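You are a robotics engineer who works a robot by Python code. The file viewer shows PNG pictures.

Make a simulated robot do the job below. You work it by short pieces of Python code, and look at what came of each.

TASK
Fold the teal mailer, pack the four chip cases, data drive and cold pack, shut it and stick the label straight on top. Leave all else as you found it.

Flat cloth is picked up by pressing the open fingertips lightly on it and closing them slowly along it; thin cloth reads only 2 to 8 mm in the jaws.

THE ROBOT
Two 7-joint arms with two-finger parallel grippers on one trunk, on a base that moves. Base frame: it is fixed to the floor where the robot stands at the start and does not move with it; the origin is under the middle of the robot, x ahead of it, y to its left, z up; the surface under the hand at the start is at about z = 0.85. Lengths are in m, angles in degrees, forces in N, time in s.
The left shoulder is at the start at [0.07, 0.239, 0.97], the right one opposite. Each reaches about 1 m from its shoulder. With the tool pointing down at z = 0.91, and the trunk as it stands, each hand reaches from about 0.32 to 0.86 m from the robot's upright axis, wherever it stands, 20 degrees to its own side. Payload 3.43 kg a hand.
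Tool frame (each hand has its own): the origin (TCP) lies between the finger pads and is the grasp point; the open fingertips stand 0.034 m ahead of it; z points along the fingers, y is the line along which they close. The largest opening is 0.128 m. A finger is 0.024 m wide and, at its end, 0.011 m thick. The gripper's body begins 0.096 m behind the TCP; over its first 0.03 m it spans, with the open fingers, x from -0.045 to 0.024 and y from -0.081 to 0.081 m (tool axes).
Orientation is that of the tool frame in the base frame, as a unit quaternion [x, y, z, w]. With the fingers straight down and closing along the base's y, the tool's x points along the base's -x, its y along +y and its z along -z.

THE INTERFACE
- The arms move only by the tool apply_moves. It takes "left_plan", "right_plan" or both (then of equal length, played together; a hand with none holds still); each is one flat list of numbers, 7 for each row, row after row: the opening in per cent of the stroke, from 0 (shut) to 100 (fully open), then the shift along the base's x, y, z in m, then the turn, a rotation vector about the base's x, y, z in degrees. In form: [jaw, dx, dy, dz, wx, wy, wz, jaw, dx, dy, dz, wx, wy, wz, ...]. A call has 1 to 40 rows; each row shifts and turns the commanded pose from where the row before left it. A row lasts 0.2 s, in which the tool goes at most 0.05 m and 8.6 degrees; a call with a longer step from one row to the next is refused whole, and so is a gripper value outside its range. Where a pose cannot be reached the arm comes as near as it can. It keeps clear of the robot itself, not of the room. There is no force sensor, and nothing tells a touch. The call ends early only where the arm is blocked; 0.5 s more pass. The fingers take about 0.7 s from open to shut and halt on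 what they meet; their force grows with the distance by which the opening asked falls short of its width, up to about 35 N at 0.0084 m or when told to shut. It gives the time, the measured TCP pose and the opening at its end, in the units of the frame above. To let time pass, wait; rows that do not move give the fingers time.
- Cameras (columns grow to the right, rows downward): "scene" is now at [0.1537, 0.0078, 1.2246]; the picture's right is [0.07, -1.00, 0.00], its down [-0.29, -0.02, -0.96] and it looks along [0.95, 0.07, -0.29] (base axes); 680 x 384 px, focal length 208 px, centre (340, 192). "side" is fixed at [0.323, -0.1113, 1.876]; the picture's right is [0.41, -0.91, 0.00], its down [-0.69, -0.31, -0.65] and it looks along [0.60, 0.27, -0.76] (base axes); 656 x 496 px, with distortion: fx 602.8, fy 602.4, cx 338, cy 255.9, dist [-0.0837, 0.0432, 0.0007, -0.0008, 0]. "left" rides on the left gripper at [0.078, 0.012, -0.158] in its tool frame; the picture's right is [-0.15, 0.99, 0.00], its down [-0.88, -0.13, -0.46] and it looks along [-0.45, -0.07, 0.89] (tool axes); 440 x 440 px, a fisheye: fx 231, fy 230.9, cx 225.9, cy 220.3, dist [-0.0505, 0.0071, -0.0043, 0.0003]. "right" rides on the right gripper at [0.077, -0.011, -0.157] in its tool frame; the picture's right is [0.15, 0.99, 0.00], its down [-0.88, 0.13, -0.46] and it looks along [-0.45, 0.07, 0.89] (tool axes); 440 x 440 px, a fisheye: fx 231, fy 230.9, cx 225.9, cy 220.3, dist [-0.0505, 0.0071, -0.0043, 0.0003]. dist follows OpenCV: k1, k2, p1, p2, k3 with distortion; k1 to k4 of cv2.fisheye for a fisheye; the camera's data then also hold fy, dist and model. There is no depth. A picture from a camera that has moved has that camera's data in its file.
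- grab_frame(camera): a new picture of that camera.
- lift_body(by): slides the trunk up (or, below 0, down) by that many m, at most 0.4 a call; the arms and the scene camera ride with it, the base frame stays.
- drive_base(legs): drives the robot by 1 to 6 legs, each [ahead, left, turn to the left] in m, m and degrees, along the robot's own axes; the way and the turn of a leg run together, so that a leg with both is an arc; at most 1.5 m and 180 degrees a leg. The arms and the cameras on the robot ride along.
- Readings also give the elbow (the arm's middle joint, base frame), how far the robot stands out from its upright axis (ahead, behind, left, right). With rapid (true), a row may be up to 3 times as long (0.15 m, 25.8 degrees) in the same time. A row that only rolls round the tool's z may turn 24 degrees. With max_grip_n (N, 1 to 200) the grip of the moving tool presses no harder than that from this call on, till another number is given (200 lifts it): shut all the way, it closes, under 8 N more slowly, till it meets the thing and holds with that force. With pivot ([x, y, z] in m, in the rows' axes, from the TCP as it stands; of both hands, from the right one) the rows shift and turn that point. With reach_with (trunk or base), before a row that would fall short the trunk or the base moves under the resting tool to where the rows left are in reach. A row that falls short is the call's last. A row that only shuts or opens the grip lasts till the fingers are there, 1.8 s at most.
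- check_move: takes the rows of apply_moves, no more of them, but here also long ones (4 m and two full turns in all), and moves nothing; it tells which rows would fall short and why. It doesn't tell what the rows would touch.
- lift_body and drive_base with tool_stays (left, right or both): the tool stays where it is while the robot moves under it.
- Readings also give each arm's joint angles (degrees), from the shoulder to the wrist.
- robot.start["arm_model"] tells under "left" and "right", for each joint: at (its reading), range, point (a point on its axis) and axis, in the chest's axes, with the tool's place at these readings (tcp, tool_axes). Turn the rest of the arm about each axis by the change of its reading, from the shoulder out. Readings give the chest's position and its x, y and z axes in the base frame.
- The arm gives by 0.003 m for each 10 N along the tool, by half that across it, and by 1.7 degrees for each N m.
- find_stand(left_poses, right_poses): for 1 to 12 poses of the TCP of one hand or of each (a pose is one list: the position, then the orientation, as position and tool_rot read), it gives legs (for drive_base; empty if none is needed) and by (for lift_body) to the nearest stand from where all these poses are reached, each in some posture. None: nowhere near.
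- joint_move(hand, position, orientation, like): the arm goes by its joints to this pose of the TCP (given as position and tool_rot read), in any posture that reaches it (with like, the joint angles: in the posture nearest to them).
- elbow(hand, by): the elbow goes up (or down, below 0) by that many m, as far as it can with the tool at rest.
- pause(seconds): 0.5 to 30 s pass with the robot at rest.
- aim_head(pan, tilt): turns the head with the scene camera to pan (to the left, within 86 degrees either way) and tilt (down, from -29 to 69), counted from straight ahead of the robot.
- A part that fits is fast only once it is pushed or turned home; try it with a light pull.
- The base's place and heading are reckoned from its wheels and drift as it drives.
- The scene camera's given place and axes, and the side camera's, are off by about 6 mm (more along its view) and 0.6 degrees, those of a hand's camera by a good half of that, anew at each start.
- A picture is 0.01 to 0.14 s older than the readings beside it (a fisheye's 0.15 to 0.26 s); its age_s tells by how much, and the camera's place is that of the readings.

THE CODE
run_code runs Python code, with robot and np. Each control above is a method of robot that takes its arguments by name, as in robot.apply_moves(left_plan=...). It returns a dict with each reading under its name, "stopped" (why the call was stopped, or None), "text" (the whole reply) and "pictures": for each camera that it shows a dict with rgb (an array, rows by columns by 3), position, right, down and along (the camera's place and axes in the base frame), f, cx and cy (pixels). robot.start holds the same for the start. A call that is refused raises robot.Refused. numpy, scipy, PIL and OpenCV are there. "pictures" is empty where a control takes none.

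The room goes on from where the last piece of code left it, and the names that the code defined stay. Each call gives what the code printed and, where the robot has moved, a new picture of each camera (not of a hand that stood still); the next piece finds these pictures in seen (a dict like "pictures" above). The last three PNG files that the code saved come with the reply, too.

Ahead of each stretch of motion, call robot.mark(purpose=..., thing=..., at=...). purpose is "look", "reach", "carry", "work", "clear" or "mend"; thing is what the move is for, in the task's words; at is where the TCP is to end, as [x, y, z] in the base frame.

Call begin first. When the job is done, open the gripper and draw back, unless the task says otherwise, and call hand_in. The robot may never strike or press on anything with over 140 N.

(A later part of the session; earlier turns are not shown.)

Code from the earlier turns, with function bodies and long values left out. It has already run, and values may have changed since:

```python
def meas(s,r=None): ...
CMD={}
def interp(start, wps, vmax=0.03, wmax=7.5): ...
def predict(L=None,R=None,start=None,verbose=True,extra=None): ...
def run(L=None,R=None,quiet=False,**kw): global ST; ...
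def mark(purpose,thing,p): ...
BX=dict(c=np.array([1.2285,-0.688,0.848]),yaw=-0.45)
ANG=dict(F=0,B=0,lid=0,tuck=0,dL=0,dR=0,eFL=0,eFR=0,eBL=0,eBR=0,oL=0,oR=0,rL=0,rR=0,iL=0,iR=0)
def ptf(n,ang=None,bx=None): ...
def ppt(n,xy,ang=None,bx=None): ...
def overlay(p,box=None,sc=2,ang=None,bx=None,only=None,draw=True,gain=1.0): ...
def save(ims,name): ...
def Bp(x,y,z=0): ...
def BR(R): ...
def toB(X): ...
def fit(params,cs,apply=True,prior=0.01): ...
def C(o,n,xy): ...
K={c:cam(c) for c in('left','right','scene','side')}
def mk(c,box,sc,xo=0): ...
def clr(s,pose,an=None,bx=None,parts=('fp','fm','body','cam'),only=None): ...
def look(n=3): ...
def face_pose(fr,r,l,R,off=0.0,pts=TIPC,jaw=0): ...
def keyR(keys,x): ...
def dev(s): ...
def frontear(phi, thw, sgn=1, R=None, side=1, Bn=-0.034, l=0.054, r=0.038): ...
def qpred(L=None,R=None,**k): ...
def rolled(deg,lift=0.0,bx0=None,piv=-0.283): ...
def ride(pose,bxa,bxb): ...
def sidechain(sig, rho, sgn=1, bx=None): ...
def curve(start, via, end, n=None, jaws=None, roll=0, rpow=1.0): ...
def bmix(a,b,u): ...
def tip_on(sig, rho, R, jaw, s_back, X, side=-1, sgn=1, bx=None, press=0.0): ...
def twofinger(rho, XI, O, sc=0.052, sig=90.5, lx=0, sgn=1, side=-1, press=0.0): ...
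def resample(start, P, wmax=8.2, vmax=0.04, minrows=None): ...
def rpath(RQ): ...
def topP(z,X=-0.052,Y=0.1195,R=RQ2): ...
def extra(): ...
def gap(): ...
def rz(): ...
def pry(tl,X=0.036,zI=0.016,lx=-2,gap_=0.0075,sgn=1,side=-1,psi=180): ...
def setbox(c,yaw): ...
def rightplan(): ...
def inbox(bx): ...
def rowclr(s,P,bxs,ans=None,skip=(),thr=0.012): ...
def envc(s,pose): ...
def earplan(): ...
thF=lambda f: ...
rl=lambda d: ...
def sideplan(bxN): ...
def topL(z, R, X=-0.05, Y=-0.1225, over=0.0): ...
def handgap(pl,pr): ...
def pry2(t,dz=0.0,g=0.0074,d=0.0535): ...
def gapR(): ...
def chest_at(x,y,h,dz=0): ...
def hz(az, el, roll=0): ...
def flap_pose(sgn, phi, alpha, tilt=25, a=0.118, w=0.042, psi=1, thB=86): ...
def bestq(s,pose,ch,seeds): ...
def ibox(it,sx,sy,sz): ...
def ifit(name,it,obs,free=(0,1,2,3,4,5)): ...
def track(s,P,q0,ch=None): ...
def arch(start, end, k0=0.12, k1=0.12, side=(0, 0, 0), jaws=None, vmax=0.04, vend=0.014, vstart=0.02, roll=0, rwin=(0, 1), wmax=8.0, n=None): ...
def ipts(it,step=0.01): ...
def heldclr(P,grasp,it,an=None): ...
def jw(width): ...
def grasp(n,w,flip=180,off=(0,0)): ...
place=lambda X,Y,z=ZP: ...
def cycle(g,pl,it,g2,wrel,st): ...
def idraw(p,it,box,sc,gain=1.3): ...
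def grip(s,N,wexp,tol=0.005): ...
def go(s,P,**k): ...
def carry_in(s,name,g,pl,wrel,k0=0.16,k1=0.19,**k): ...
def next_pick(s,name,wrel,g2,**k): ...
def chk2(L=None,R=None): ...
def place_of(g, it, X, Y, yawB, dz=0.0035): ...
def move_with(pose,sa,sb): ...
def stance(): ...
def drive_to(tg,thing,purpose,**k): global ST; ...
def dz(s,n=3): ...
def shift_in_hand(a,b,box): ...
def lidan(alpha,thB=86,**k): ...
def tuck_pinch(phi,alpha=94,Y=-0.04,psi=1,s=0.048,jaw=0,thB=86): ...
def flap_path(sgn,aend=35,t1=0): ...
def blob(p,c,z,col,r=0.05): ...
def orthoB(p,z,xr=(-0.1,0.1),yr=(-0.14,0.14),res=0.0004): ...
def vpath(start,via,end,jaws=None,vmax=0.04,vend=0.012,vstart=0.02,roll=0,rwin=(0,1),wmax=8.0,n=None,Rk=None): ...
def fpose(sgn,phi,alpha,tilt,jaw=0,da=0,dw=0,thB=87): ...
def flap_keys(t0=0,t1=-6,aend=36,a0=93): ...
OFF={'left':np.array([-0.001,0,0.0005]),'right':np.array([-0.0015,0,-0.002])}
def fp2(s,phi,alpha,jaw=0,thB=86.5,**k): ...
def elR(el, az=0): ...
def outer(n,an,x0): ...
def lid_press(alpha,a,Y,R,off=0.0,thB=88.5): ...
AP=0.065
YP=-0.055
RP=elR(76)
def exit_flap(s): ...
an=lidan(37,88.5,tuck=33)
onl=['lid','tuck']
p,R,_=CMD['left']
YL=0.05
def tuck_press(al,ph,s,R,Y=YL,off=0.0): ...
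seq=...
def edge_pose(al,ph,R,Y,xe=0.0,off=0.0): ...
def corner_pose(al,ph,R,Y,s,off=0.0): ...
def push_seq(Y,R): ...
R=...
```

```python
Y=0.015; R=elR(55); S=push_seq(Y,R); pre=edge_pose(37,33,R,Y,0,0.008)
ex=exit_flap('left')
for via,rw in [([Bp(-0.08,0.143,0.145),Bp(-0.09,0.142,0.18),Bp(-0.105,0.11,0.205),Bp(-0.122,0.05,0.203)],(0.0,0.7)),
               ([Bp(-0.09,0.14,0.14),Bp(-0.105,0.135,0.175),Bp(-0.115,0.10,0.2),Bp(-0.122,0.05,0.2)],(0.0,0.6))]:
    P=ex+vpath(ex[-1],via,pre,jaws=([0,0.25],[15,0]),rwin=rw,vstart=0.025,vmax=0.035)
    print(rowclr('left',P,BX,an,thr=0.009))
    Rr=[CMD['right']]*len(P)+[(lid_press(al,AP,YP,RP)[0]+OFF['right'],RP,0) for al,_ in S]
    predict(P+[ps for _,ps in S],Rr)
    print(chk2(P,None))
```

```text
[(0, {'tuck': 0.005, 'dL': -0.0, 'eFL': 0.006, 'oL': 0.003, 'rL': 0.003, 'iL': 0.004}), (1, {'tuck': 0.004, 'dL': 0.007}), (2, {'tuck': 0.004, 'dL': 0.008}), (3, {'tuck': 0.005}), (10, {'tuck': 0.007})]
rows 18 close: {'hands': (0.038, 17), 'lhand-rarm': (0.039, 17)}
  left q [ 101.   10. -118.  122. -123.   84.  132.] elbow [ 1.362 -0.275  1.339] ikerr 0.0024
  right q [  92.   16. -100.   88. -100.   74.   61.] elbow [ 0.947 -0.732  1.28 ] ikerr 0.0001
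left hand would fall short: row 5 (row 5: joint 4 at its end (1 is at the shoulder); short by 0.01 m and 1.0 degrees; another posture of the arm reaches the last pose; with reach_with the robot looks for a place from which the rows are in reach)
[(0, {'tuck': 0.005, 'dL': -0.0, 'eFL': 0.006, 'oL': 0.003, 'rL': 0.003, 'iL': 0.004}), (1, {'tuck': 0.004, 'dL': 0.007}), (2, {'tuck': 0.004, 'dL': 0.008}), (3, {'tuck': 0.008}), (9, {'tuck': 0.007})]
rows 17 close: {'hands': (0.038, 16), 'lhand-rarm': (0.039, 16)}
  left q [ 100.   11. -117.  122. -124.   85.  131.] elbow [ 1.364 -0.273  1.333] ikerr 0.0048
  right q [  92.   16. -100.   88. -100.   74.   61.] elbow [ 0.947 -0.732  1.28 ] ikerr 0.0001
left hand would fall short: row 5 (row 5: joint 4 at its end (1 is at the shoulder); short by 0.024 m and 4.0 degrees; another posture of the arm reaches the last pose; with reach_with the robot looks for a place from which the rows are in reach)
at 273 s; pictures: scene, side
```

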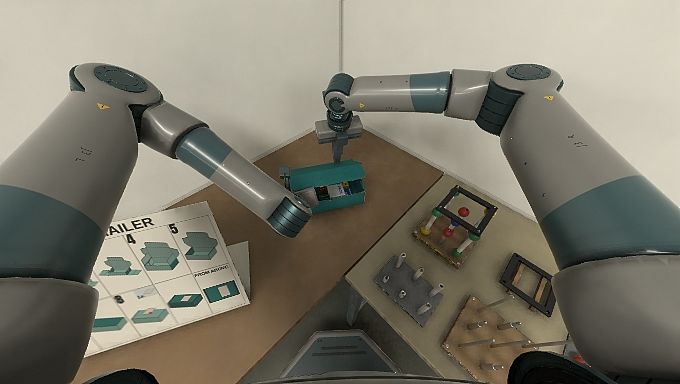

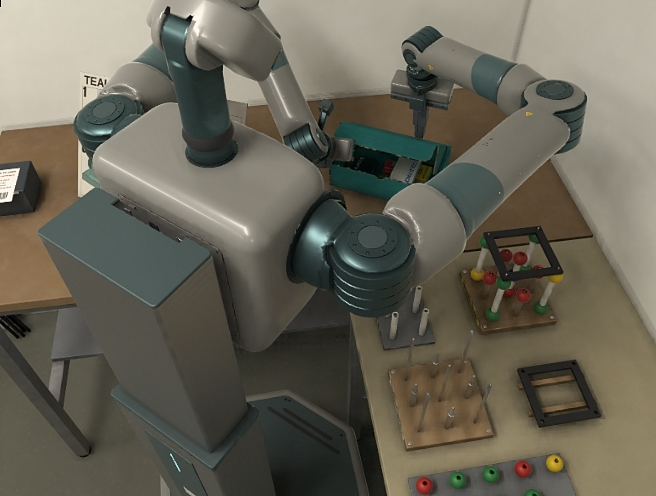

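```python
p,R0,_=CMD['left']; yv=BR(np.array([0,1,0.]))
ex=[(p,R0,13),(p+yv*0.006-R0[:,2]*0.016,R0,15),(p+yv*0.013-R0[:,2]*0.036,R0,15)]
via=[Bp(-0.069,0.146,0.132),Bp(-0.064,0.150,0.17),Bp(-0.074,0.122,0.208),Bp(-0.108,0.055,0.21)]
P=ex+vpath(ex[-1],via,pre,jaws=([0,0.22],[15,0]),rwin=(0.03,0.55),vstart=0.02,vmax=0.035)
print(rowclr('left',P,BX,an,thr=0.012))
for ps in P: print(toB(ps[0]+ps[1][:,2]*0.034).round(3),round(ps[2],1))
Rr=[CMD['right']]*len(P)+[(lid_press(al,AP,YP,RP)[0]+OFF['right'],RP,0) for al,_ in S]
predict(P+[ps for _,ps in S],Rr)
print(chk2(P+[ps for _,ps in S],Rr))
```

```text
[(0, {'tuck': 0.005, 'dL': -0.0, 'eFL': 0.006, 'oL': 0.003, 'rL': 0.003, 'iL': 0.004}), (1, {'tuck': 0.004, 'dL': 0.007}), (2, {'tuck': 0.004, 'dL': 0.004}), (3, {'tuck': 0.01}), (10, {'tuck': 0.007})]
[-0.04   0.111  0.092] 13
[-0.052  0.117  0.102] 15
[-0.068  0.124  0.114] 15
[-0.069  0.145  0.131] 7.3
[-0.064  0.151  0.164] 0.0
[-0.067  0.137  0.195] 0.0
[-0.08   0.111  0.213] 0.0
[-0.096  0.081  0.217] 0.0
[-0.11   0.05   0.208] 0.0
[-0.116  0.028  0.194] 0.0
[-0.119  0.015  0.185] 0.0
rows 18 close: {'l:sign': (0.058, 4), 'hands': (0.038, 17), 'lhand-rarm': (0.039, 17)}
  left q [ 104.    9. -121.  122. -122.   81.  134.] elbow [ 1.355 -0.28   1.355] ikerr 0.0001
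  right q [  92.   16. -100.   88. -100.   74.   61.] elbow [ 0.947 -0.732  1.28 ] ikerr 0.0001
every row is in reach
at 273 s; pictures: scene, side
```

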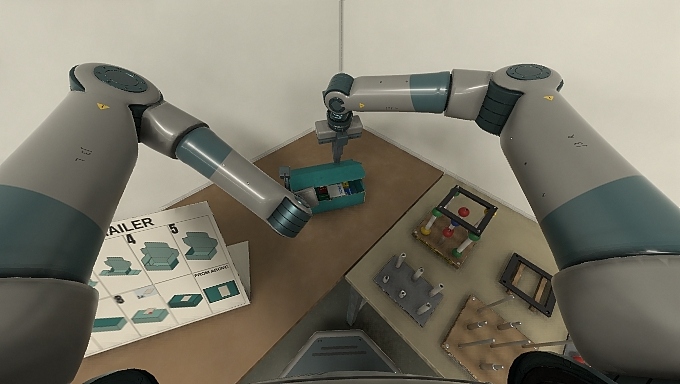

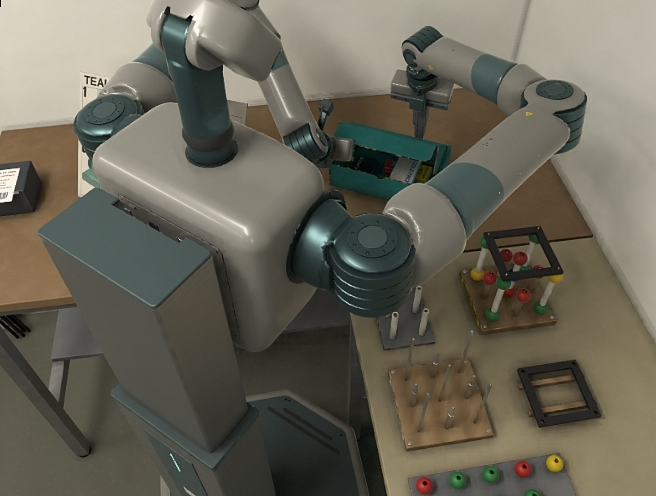

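```python
ex=[(p,R0,13),(p+yv*0.006-R0[:,2]*0.018,R0,15),(p+yv*0.013-R0[:,2]*0.039,R0,15)]
via=[Bp(-0.071,0.146,0.133),Bp(-0.064,0.150,0.17),Bp(-0.074,0.122,0.208),Bp(-0.108,0.055,0.21)]
pre=edge_pose(37,33,R,Y,0,0.009); pre=(pre[0]+OFF['left'],pre[1],0)
P=ex+vpath(ex[-1],via,pre,jaws=([0,0.22],[15,0]),rwin=(0.03,0.55),vstart=0.02,vmax=0.035)
t_=chk2(P,None); print(t_)
if 'every row' in t_:
    mark('reach','teal mailer (tuck of the lid)',pre[0])
    go('left',P); print(extra(),dev('left'),dev('right'))
    look(3)
    onl=['lid','tuck','dL','dR']
    save([overlay(K['scene'],(260,120,390,230),7,ang=an,only=onl,gain=1.4),overlay(K['side'],(310,90,470,210),6,ang=an,only=onl,gain=1.4)],'a.png')
    save([overlay(K['left'],(60,100,400,320),2.8,ang=an,only=onl,gain=1.4),overlay(K['right'],(30,120,320,340),2.8,ang=an,only=onl,gain=1.4)],'b.png')
```

```text
every row is in reach
t 277.3
  left p [ 1.1985 -0.4869  1.0628] dev [ 2.5 -0.5 -1.7] cam [ 3.6  0.2 -2.8] deg [ 0.   0.3 -0. ] open 0.0 q [ 111    9 -112  129 -112   86  136] el [ 1.34 -0.27  1.41]
  right p [ 1.3104 -0.6304  1.0099] dev [ 2.2 -1.8  4.9] cam [ 0.9 -2.6  3.1] deg [-0.4  0.1 -0.2] open 0.0 q [  94   16 -101   88  -99   74   61] el [ 0.95 -0.73  1.29]
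[] [ 0.003  -0.0001 -0.0023] [ 0.0016 -0.0022  0.004 ]
at 277 s; pictures: scene, left, side, a.png, b.png
```

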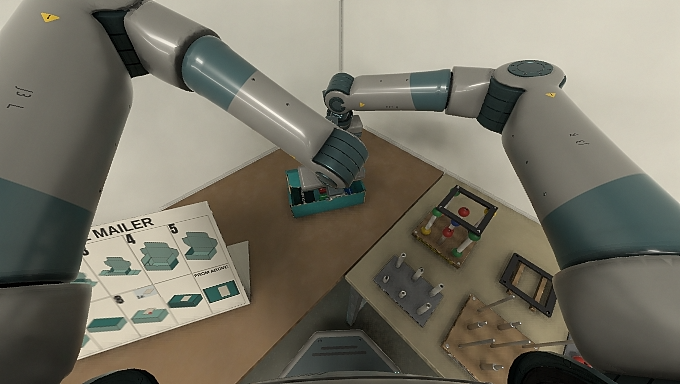

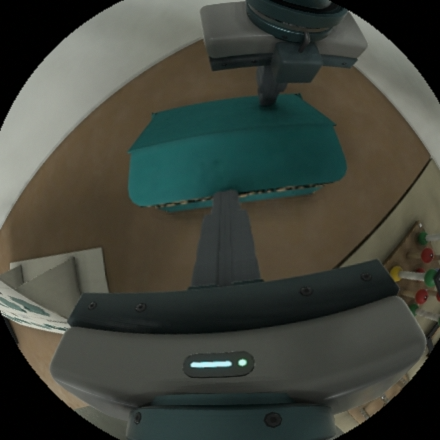

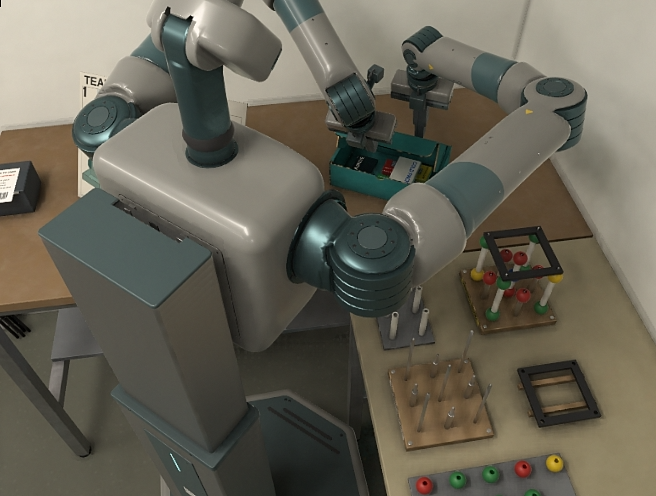

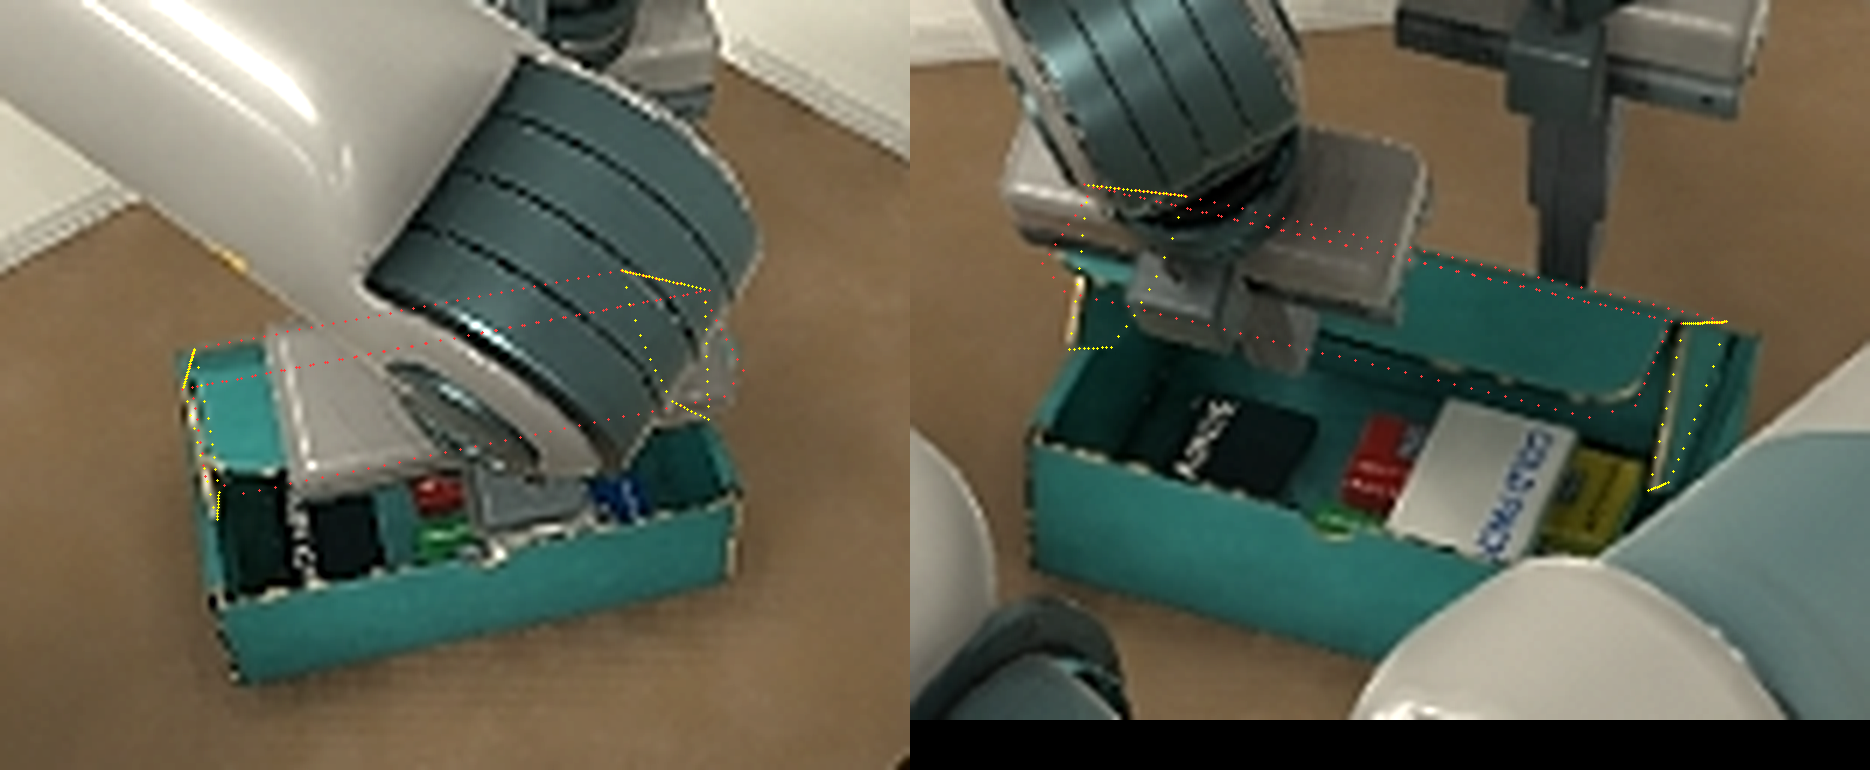

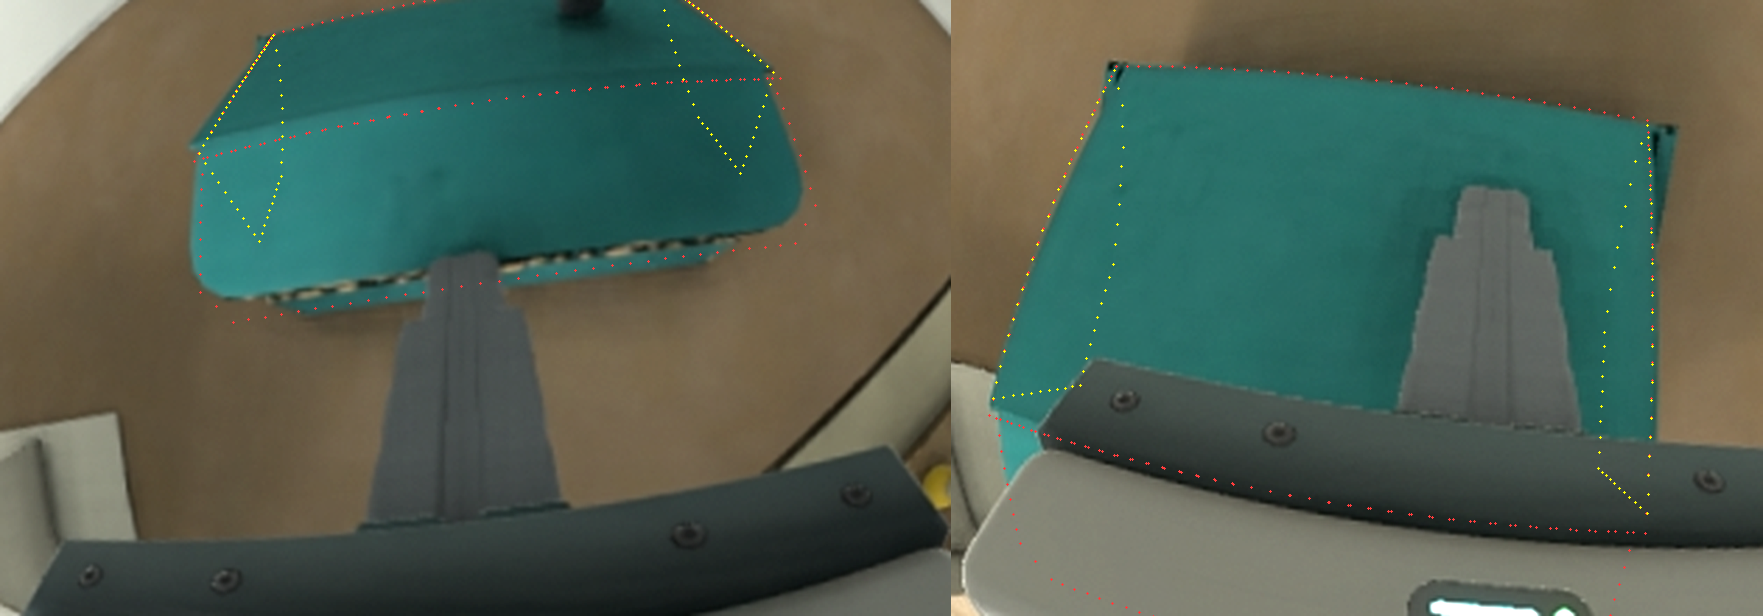

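```python
oL=mk('left',(60,100,400,320),2.8); oS=mk('side',(310,90,470,210),6,910); oR=mk('right',(30,120,320,340),2.8,952)
te=[(0.3855,-0.1),(0.3855,0.1)]; th=[(0.3165,-0.1),(0.3165,0.1)]; hb=[(0.1565,-0.1),(0.1565,0.1)]
cs=[C(oL(192,146),'lid',(0.3165,0.1175)),C(oL(775,70),'lid',(0.3165,-0.1175)),C(oL(235,297),'tuck',te),C(oL(620,243),'tuck',te),C(oL(760,231),'tuck',te),C(oL(420,100),'tuck',th),
    C(oS(1400,354),'tuck',te),C(oS(1580,398),'tuck',te),C(oL(258,38),'B',(0.1565,0.124)),C(oR(1108,63),'B',(0.1565,0.124)),C(oR(1675,126),'B',(0.1565,-0.124)),C(oR(992,403),'lid',(0.3165,0.1175))]
ANG['lid']=54.5; ANG['tuck']=33
a2,b2=fit(['lid','tuck','B'],cs,apply=False)
print('alpha',180-a2['B']-a2['lid'], toB(ppt('tuck',[0.3855,0],a2)).round(4))
a3,b3=fit(['lid','tuck','B','z'],cs,apply=False)
print('alpha',180-a3['B']-a3['lid'], toB(ppt('tuck',[0.3855,0],a3,b3)).round(4))
pm,Rm=meas('left'); print('tip',toB(pm+Rm[:,2]*0.034).round(4), 'edge in tool',(Rm.T@(ppt('tuck',[0.3855,Y],a2)-pm)).round(4),(Rm.T@(ppt('tuck',[0.3855,Y],a3,b3)-pm)).round(4))
```

```text
lid 55.7±1.0, tuck 30.0±1.5, B 86.5±0.6 
 res [ 0.1  1.4  1.3 -0.9  2.4  0.9 -0.5 -0.3 -0.9 -1.   2.1 -1.7 -0.2 -1.1
 -4.  -3.3 -2.2  1.4]
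alpha 37.86247968262106 [-0.1095  0.      0.1836]
lid 53.8±0.9, tuck 31.1±1.5, B 87.3±0.5, z 846.8±1.1 
 res [ 0.6  1.3  0.7 -0.8  2.2  0.6 -0.8 -0.3 -0.6 -0.7  2.8 -0.1  1.  -0.1
 -5.  -2.3 -1.6  0.3]
alpha 38.896034733413266 [-0.1089 -0.      0.1821]
tip [-0.1178  0.0152  0.1843] edge in tool [0.0064 0.0002 0.0394] [0.0061 0.0002 0.041 ]
at 277 s; pictures: none, as the robot has not moved
```

```python
TB=87.5
def edge_pose(al,ph,R,Y,xe=0.0,off=0.0):
    a=lidan(al,TB,tuck=ph); E_=ppt('tuck',[0.3855,Y,-0.0012],a); return (E_-R@np.array([xe,0,0.034+off])+OFF['left'],R,0)
def corner_pose(al,ph,R,Y,s,off=0.0):
    a=lidan(al,TB,tuck=ph); E_=ppt('tuck',[0.3165+s,Y,-0.0012-off],a); return (E_-R@np.array([0.012,0,0.034])+OFF['left'],R,0)
def rp(al): return (lid_press(al,AP,YP,RP)[0]+OFF['right'],RP,0)
keys=[(37,edge_pose(38.5,31,R,Y,0.001,0.001),1),(36,edge_pose(38,44,R,Y,0.0),2),(35,edge_pose(37,56,R,Y,0.0),2),(34,corner_pose(36,68,R,Y,0.054),2),(33,corner_pose(35,80,R,Y,0.051),2)]
PL=interp(CMD['left'],[ps+(n,) for _,ps,n in keys]); PR=interp(CMD['right'],[rp(al)+(n,) for al,_,n in keys])
for ps in PL: print(toB(ps[0]+ps[1][:,2]*0.034).round(4))
predict(PL,PR)
mark('work','teal mailer (fold the tuck in)',PL[-1][0])
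run(PL,PR); print(extra(),dev('left'),dev('right'))
look(3); an=lidan(35,TB,tuck=80); onl=['lid','tuck','dL','dR','F']
save([overlay(K['scene'],(260,120,390,230),7,ang=an,only=onl,gain=1.4),overlay(K['side'],(310,90,470,210),6,ang=an,only=onl,gain=1.4)],'a.png')
save([overlay(K['left'],(60,60,400,280),2.8,ang=an,only=onl,gain=1.4),overlay(K['right'],(30,120,320,340),2.8,ang=an,only=onl,gain=1.4)],'b.png')
```

```text
[-0.1119  0.0145  0.1865]
[-0.1119  0.0145  0.1777]
[-0.1119  0.0145  0.1689]
[-0.1112  0.0145  0.1602]
[-0.1105  0.0145  0.1514]
[-0.1066  0.0145  0.1437]
[-0.1028  0.0145  0.136 ]
[-0.0988  0.0145  0.131 ]
[-0.0949  0.0145  0.1261]
rows 9 close: {'hands': (0.055, 8), 'lhand-rarm': (0.046, 8)}
  left q [ 105.    9. -118.  125. -120.   84.  135.] elbow [ 1.352 -0.281  1.364] ikerr 0.0001
  right q [  93.   16. -101.   88.  -99.   73.   61.] elbow [ 0.948 -0.731  1.286] ikerr 0.0001
t 279.5
  left p [ 1.2173 -0.4971  1.0045] dev [-0.7  1.5  0. ] cam [-1.3  2.9 -0.6] deg [ 0.3  0.5 -0.1] open 0.0 q [ 105    9 -118  126 -120   84  135] el [ 1.35 -0.28  1.36]
  right p [ 1.3074 -0.6272  1.0058] dev [ 2.2 -0.3  4.6] cam [ 1.1 -1.2  3.3] deg [-0.4 -0.1 -0.4] open 0.0 q [  94   16 -101   88  -99   73   62] el [ 0.95 -0.73  1.29]
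[] [-0.001   0.0022 -0.0003] [ 0.0017 -0.0007  0.0039]
at 280 s; pictures: scene, right, left, side, a.png, b.png
```

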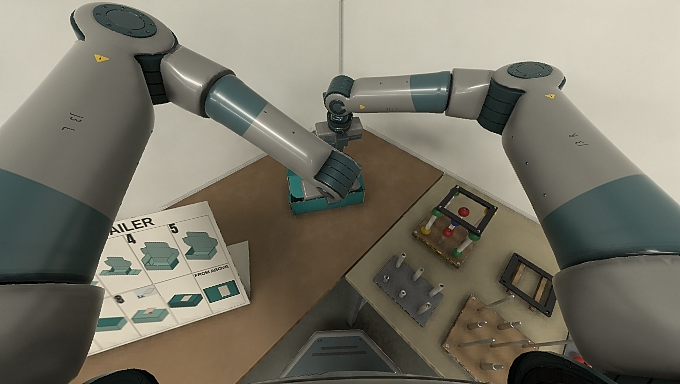

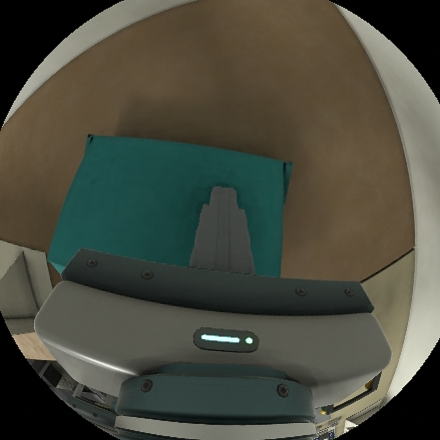

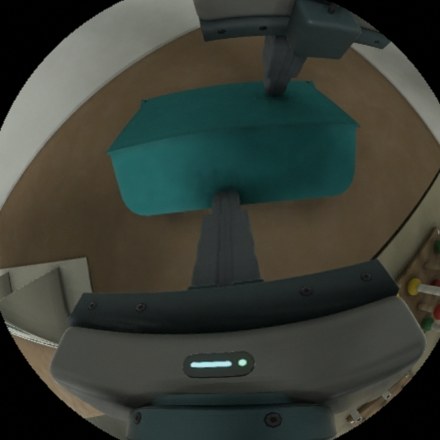

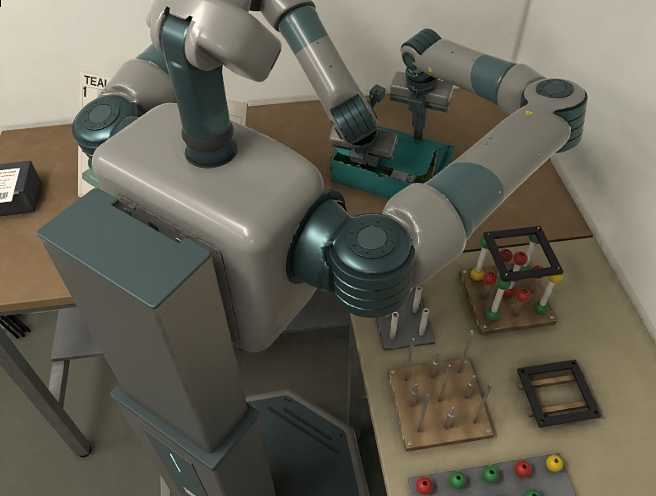

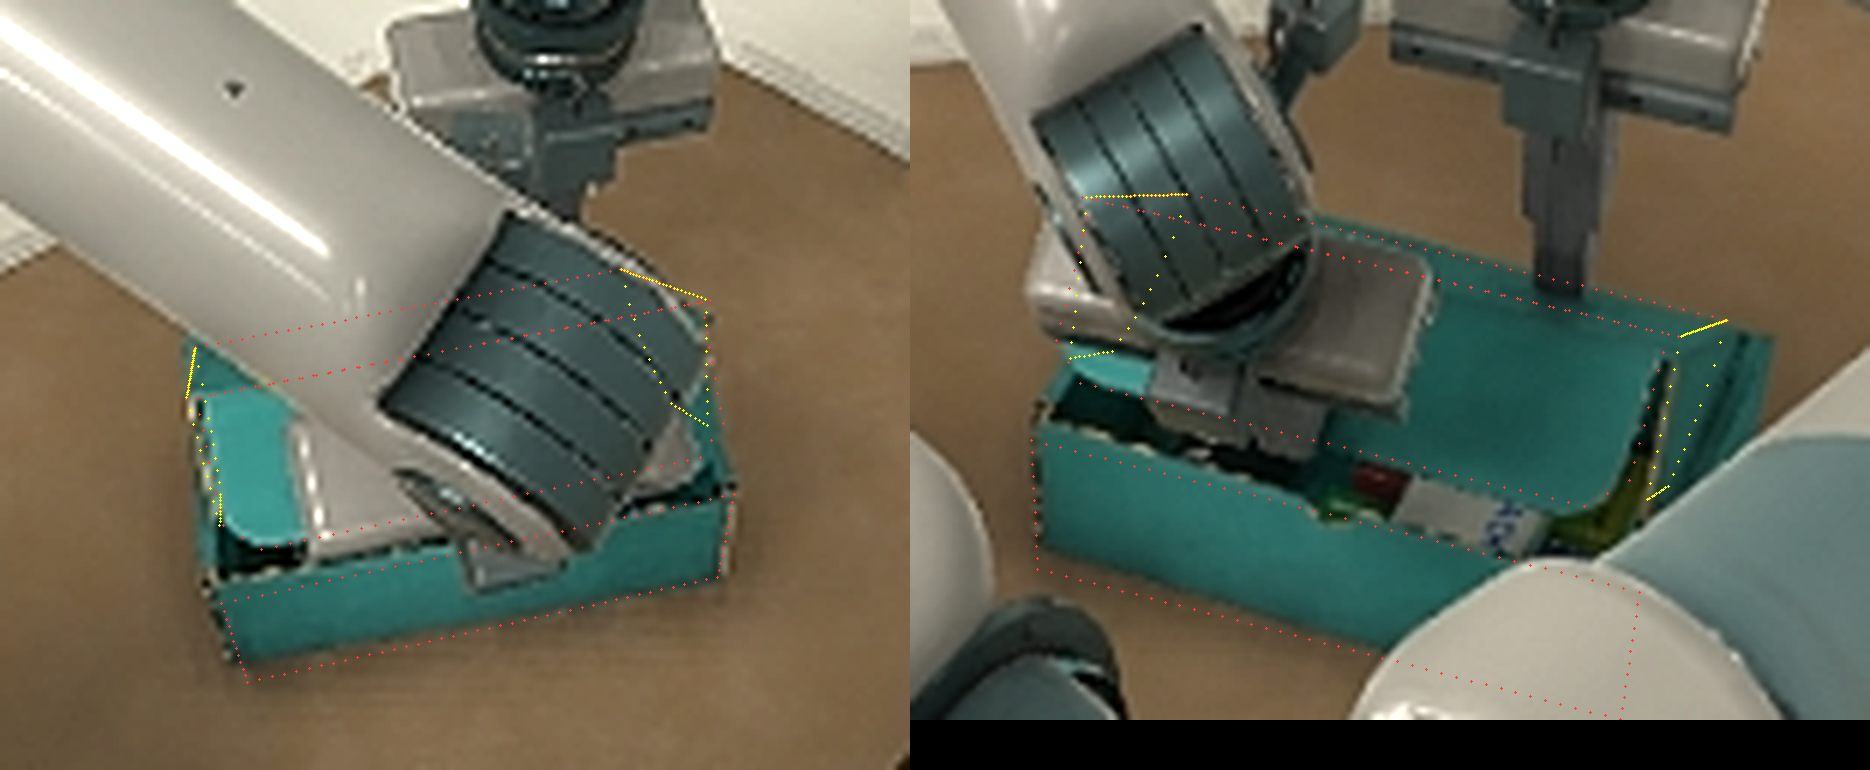

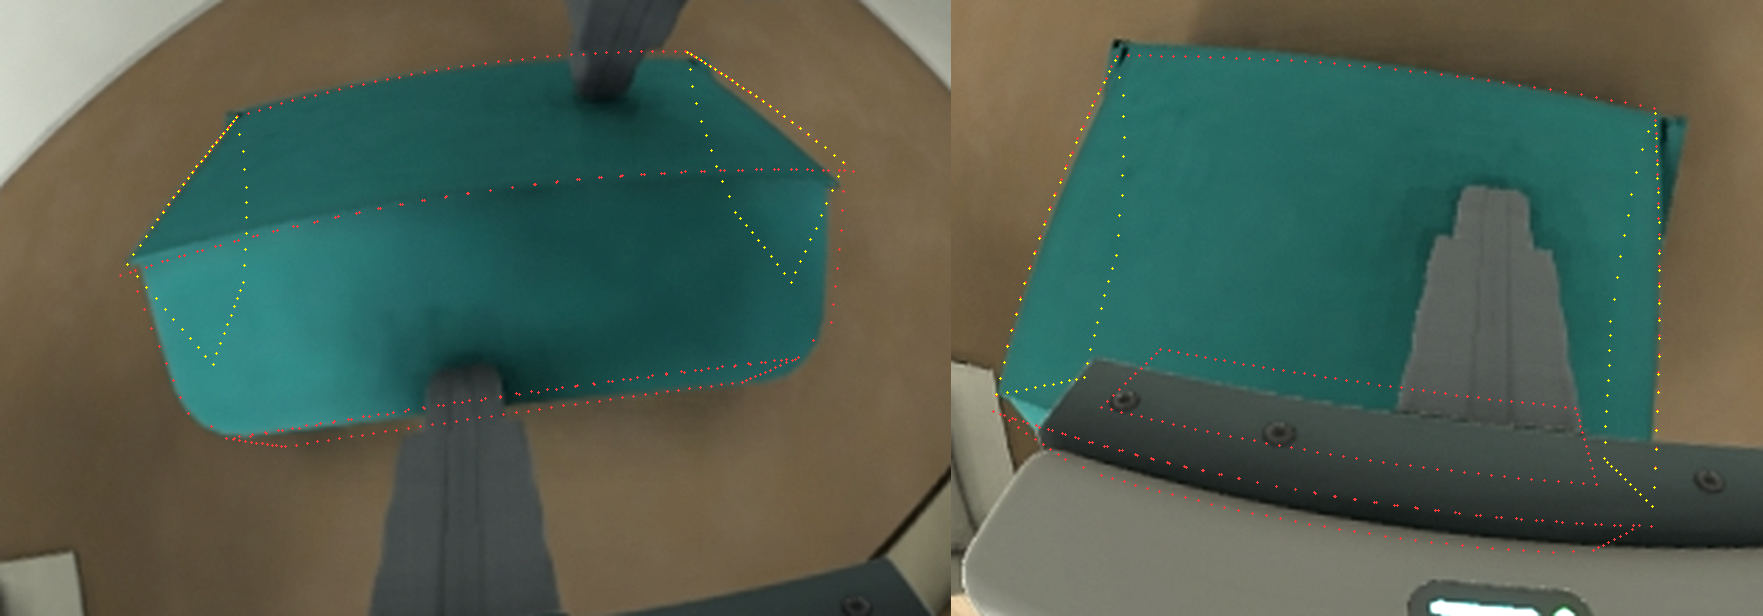

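```python
oL=mk('left',(60,60,400,280),2.8); oS=mk('side',(310,90,470,210),6,910); oR=mk('right',(30,120,320,340),2.8,952); oC=mk('scene',(260,120,390,230),7)
save([overlay(K['scene'],(275,160,375,225),10,draw=False,gain=1.4),overlay(K['side'],(322,130,462,205),7,draw=False,gain=1.4)],'a.png')
fb=[(-0.0805,-0.1),(-0.0805,0.1)]; ft=[(-0.1555,-0.1),(-0.1555,0.1)]
cs=[C(oL(127,261),'lid',(0.3165,0.1175)),C(oL(840,186),'lid',(0.3165,-0.1175)),C(oL(235,436),'tuck',te),C(oL(400,420),'tuck',te),C(oL(540,402),'tuck',te),C(oL(760,380),'tuck',te),C(oL(450,190),'tuck',th),
    C(oS(1400,473),'tuck',te),C(oS(1560,513),'tuck',te),C(oL(227,113),'B',(0.1565,0.124)),C(oR(1114,41),'B',(0.1565,0.124)),C(oR(1687,119),'B',(0.1565,-0.124)),C(oR(1001,393),'lid',(0.3165,0.1175)),
    C(oS(1042,549),'F',(-0.0805,0.124)),C(oS(1380,650),'F',fb),C(oS(1040,413),'F',(-0.1555,0.124)),C(oS(1460,549),'F',ft),C(oC(228,661),'F',(-0.0805,0.126)),C(oC(724,577),'F',(-0.0805,-0.126)),C(oC(203,583),'F',(-0.1555,0.126)),C(oC(731,492),'F',(-0.1555,-0.126))]
ANG.update(lidan(35,TB,tuck=78))
a2,b2=fit(['x','y','z','yaw','lid','tuck','B','F'],cs,apply=False)
a3,b3=fit(['x','y','z','yaw','lid','tuck','B','F','rx','ry'],cs,apply=False)
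```

```text
x 1318.0±1.8, y -571.1±1.0, z 848.2±1.3, yaw -31.1±0.2, lid 54.4±1.9, tuck 72.9±1.0, B 91.5±1.6, F 86.2±1.8 
 res [-0.8  1.   2.8 -0.5  0.2 -1.   0.   0.5  2.7 -0.9 -0.3  2.8 -1.3  1.4
 -0.4 -3.9 -0.6 -1.9 -0.5  0.2  0.4 -0.3 -0.4  1.4 -1.7  1.1  0.6 -1.4
 -0.3  0.8  0.2 -0.3 -0.2]
x 1318.2±3.1, y -569.2±1.7, z 847.4±2.0, yaw -30.8±0.2, lid 54.4±2.7, tuck 72.3±1.1, B 92.0±1.8, F 85.0±2.1, rx 1.0±0.4, ry 1.1±1.3 
 res [-0.1 -0.1  2.3 -0.2  0.4 -1.   0.   0.4  2.3 -0.8  0.1  2.3 -0.8  0.9
  0.1 -5.6 -1.2 -1.5 -0.  -0.5 -0.2 -0.2 -0.6  0.8 -1.4  0.6  0.5 -1.8
  0.   0.7  0.  -0.3  0.1]
at 280 s; pictures: a.png
```

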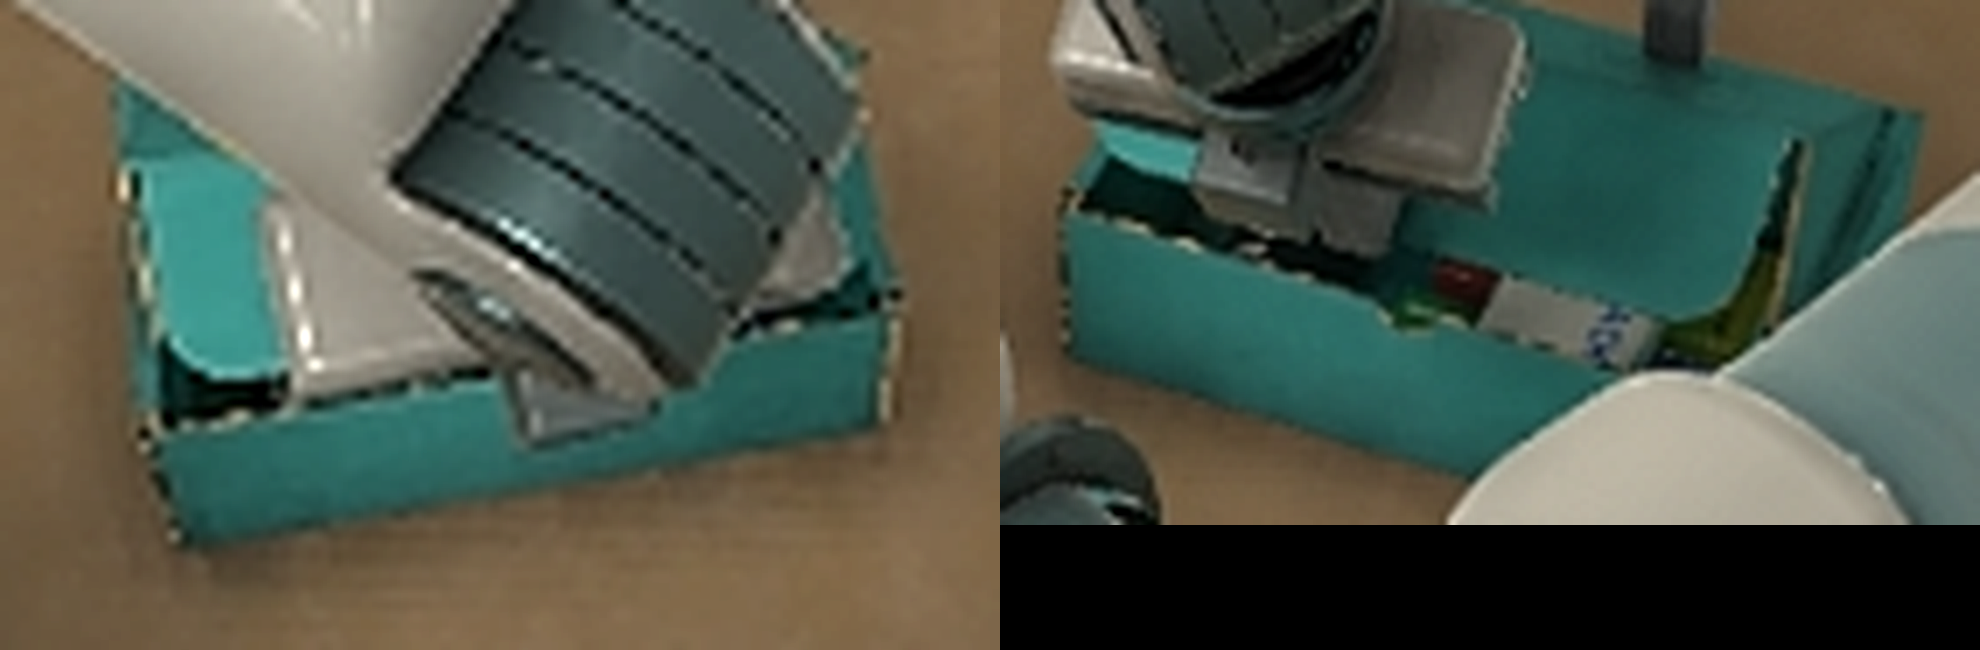

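```python
BX['c']=np.array([1.3180,-0.5711,0.8505]); BX['yaw']=-31.1
a2,b2=fit(['x','y','z','yaw','lid','tuck','B','F'],cs,apply=False)
ANG.update(a2); ANG['F']=85.5
def actual(s): return CMD[s][0]+dev(s), CMD[s][1]
pl,Rl=actual('left'); pr,Rr_=actual('right')
for zb in (0.8505,0.8482):
    bx=dict(BX,c=np.r_[BX['c'][:2],zb])
    o,A=ptf('tuck',ANG,bx); q=(pl+Rl@[0.012,0,0.034]-o)@A; print('left corner in tuck: s,Y,n',(q-[0.3165,0,0]).round(4))
    o,A=ptf('lid',ANG,bx); 
    for sx in (0.012,-0.012):
        q=(pr+Rr_@[sx,0,0.034]-o)@A; print('right corner in lid: a,Y,n',(q-[0.1565,0,0]).round(4))
print('alpha',180-ANG['B']-ANG['lid'],'edge',toB(ppt('tuck',[0.3855,0])).round(4),'Ftop',toB(ppt('F',[-0.1555,0])).round(4))
```

```text
x 1318.0±1.8, y -571.1±1.0, z 848.2±1.3, yaw -31.1±0.2, lid 54.4±1.9, tuck 72.9±1.0, B 91.5±1.6, F 86.2±1.8 
 res [-0.8  1.   2.8 -0.5  0.2 -1.   0.   0.5  2.7 -0.9 -0.3  2.8 -1.3  1.4
 -0.4 -3.9 -0.6 -1.9 -0.5  0.2  0.4 -0.3 -0.4  1.4 -1.7  1.1  0.6 -1.4
 -0.3  0.8  0.2 -0.3 -0.2]
left corner in tuck: s,Y,n [3.7473 3.7501 5.2555]
right corner in lid: a,Y,n [4.8889 2.9297 3.0864]
right corner in lid: a,Y,n [4.8459 2.8867 3.0434]
left corner in tuck: s,Y,n [3.7463 3.7471 5.2515]
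right corner in lid: a,Y,n [4.8855 2.9281 3.0823]
right corner in lid: a,Y,n [4.8425 2.8851 3.0393]
alpha 34.12350337354629 edge [-0.1077  0.      0.1225] Ftop [-0.0864 -0.      0.0748]
at 280 s; pictures: none, as the robot has not moved
```

```python
for zb in (0.8505,0.8482):
    bx=dict(BX,c=np.r_[BX['c'][:2],zb])
    A,o=ptf('tuck',ANG,bx); q=(pl+Rl@[0.012,0,0.034]-o)@A; print('left corner in tuck: s,Y,n',(q-[0.3165,0,0]).round(4))
    A,o=ptf('lid',ANG,bx)
    for sx in (0.012,-0.012):
        q=(pr+Rr_@[sx,0,0.034]-o)@A; print('right corner in lid: a,Y,n',(q-[0.1565,0,0]).round(4))
print(toB(pl+Rl@[0.012,0,0.034]).round(4),toB(pr+Rr_@[-0.012,0,0.034]).round(4))
```

```text
left corner in tuck: s,Y,n [ 0.0532  0.0129 -0.0005]
right corner in lid: a,Y,n [ 0.0596 -0.0534 -0.0183]
right corner in lid: a,Y,n [ 0.0756 -0.0543 -0.0005]
left corner in tuck: s,Y,n [ 0.0518  0.0129 -0.0022]
right corner in lid: a,Y,n [ 0.0609 -0.0534 -0.0202]
right corner in lid: a,Y,n [ 0.0769 -0.0543 -0.0024]
[-0.0957  0.0129  0.1327] [ 0.0162 -0.0543  0.1188]
at 280 s; pictures: none, as the robot has not moved
```

```python
def cL(al,ph,s,tb,Yc=0.013): return ppt('tuck',[0.3165+s,Yc,0],lidan(al,tb,tuck=ph))
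def cR(al,tb,a=0.076,Yc=-0.054): return ppt('lid',[0.1565+a,Yc,0],lidan(al,tb))
l0=cL(34.1,72.9,0.052,91.5); r0=cR(34.1,91.5); pL0=CMD['left'][0].copy(); pR0=CMD['right'][0].copy(); RLt=CMD['left'][1]
keys=[(33.3,84,0.052,0.3),(32.3,95,0.0515,0.6),(31,106,0.051,0.9)]
KL=[(pL0+cL(al,ph,s,91.5)-l0,RLt,0,2) for al,ph,s,e in keys]; KR=[(pR0+cR(al-e,91.5)-r0,RP,0,2) for al,ph,s,e in keys]
PL=interp(CMD['left'],KL); PR=interp(CMD['right'],KR)
for a_,b_ in zip(PL,PR): print(toB(a_[0]+a_[1]@[0.012,0,0.034]).round(4),toB(a_[0]+a_[1]@[-0.012,0,0.034]).round(4),toB(b_[0]+b_[1]@[-0.012,0,0.034]).round(4))
print('edge',toB(ppt('tuck',[0.3855,0],lidan(31,91.5,tuck=106))).round(4))
predict(PL,PR)
mark('work','teal mailer (fold the tuck in)',PL[-1][0])
run(PL,PR); print(extra(),dev('left'),dev('right'))
look(3); an=lidan(31,91.5,tuck=106); onl=['lid','tuck','F']
save([overlay(K['scene'],(275,150,375,225),9,ang=an,only=onl,gain=1.4),overlay(K['side'],(322,115,462,205),7,ang=an,only=onl,gain=1.4)],'a.png')
save([overlay(K['left'],(60,60,400,280),2.8,ang=an,only=onl,gain=1.4),overlay(K['right'],(30,120,320,340),2.8,ang=an,only=onl,gain=1.4)],'b.png')
```

```text
[-0.0905  0.0116  0.1282] [-0.1102  0.0108  0.1145] [ 0.014  -0.0546  0.1142]
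[-0.0874  0.0116  0.1235] [-0.107   0.0108  0.1097] [ 0.0136 -0.0546  0.1136]
[-0.0835  0.0116  0.1195] [-0.1031  0.0108  0.1058] [ 0.0131 -0.0546  0.1129]
[-0.0795  0.0116  0.1156] [-0.0992  0.0108  0.1018] [ 0.0127 -0.0546  0.1122]
[-0.0753  0.0116  0.1123] [-0.0949  0.0108  0.0985] [ 0.0121 -0.0546  0.1113]
[-0.071   0.0116  0.109 ] [-0.0907  0.0108  0.0952] [ 0.0116 -0.0546  0.1103]
edge [-0.0765  0.      0.0917]
rows 6 close: {'hands': (0.033, 5), 'lhand-rarm': (0.036, 5)}
  left q [ 102.   10. -120.  121. -123.   82.  132.] elbow [ 1.358 -0.277  1.344] ikerr 0.0001
  right q [  93.   16. -101.   88.  -99.   73.   61.] elbow [ 0.947 -0.731  1.284] ikerr 0.0001
t 281.2
  left p [ 1.2369 -0.5072  0.9801] dev [-0.6  3.1 -0.4] cam [ 0.1  3.9 -0.6] deg [ 0.3  0.7 -0.2] open 0.0 q [ 103   10 -120  122 -123   82  133] el [ 1.36 -0.27  1.35]
  right p [ 1.3051 -0.6266  1.0027] dev [ 2.4 -1.1  6. ] cam [ 1.4 -1.7  5. ] deg [-0.4 -0.2 -0.3] open 0.0 q [  94   16 -101   89 -100   73   62] el [ 0.95 -0.73  1.29]
[] [-0.0003  0.0035 -0.0005] [ 0.0019 -0.0014  0.0055]
at 281 s; pictures: scene, left, side, a.png, b.png
```

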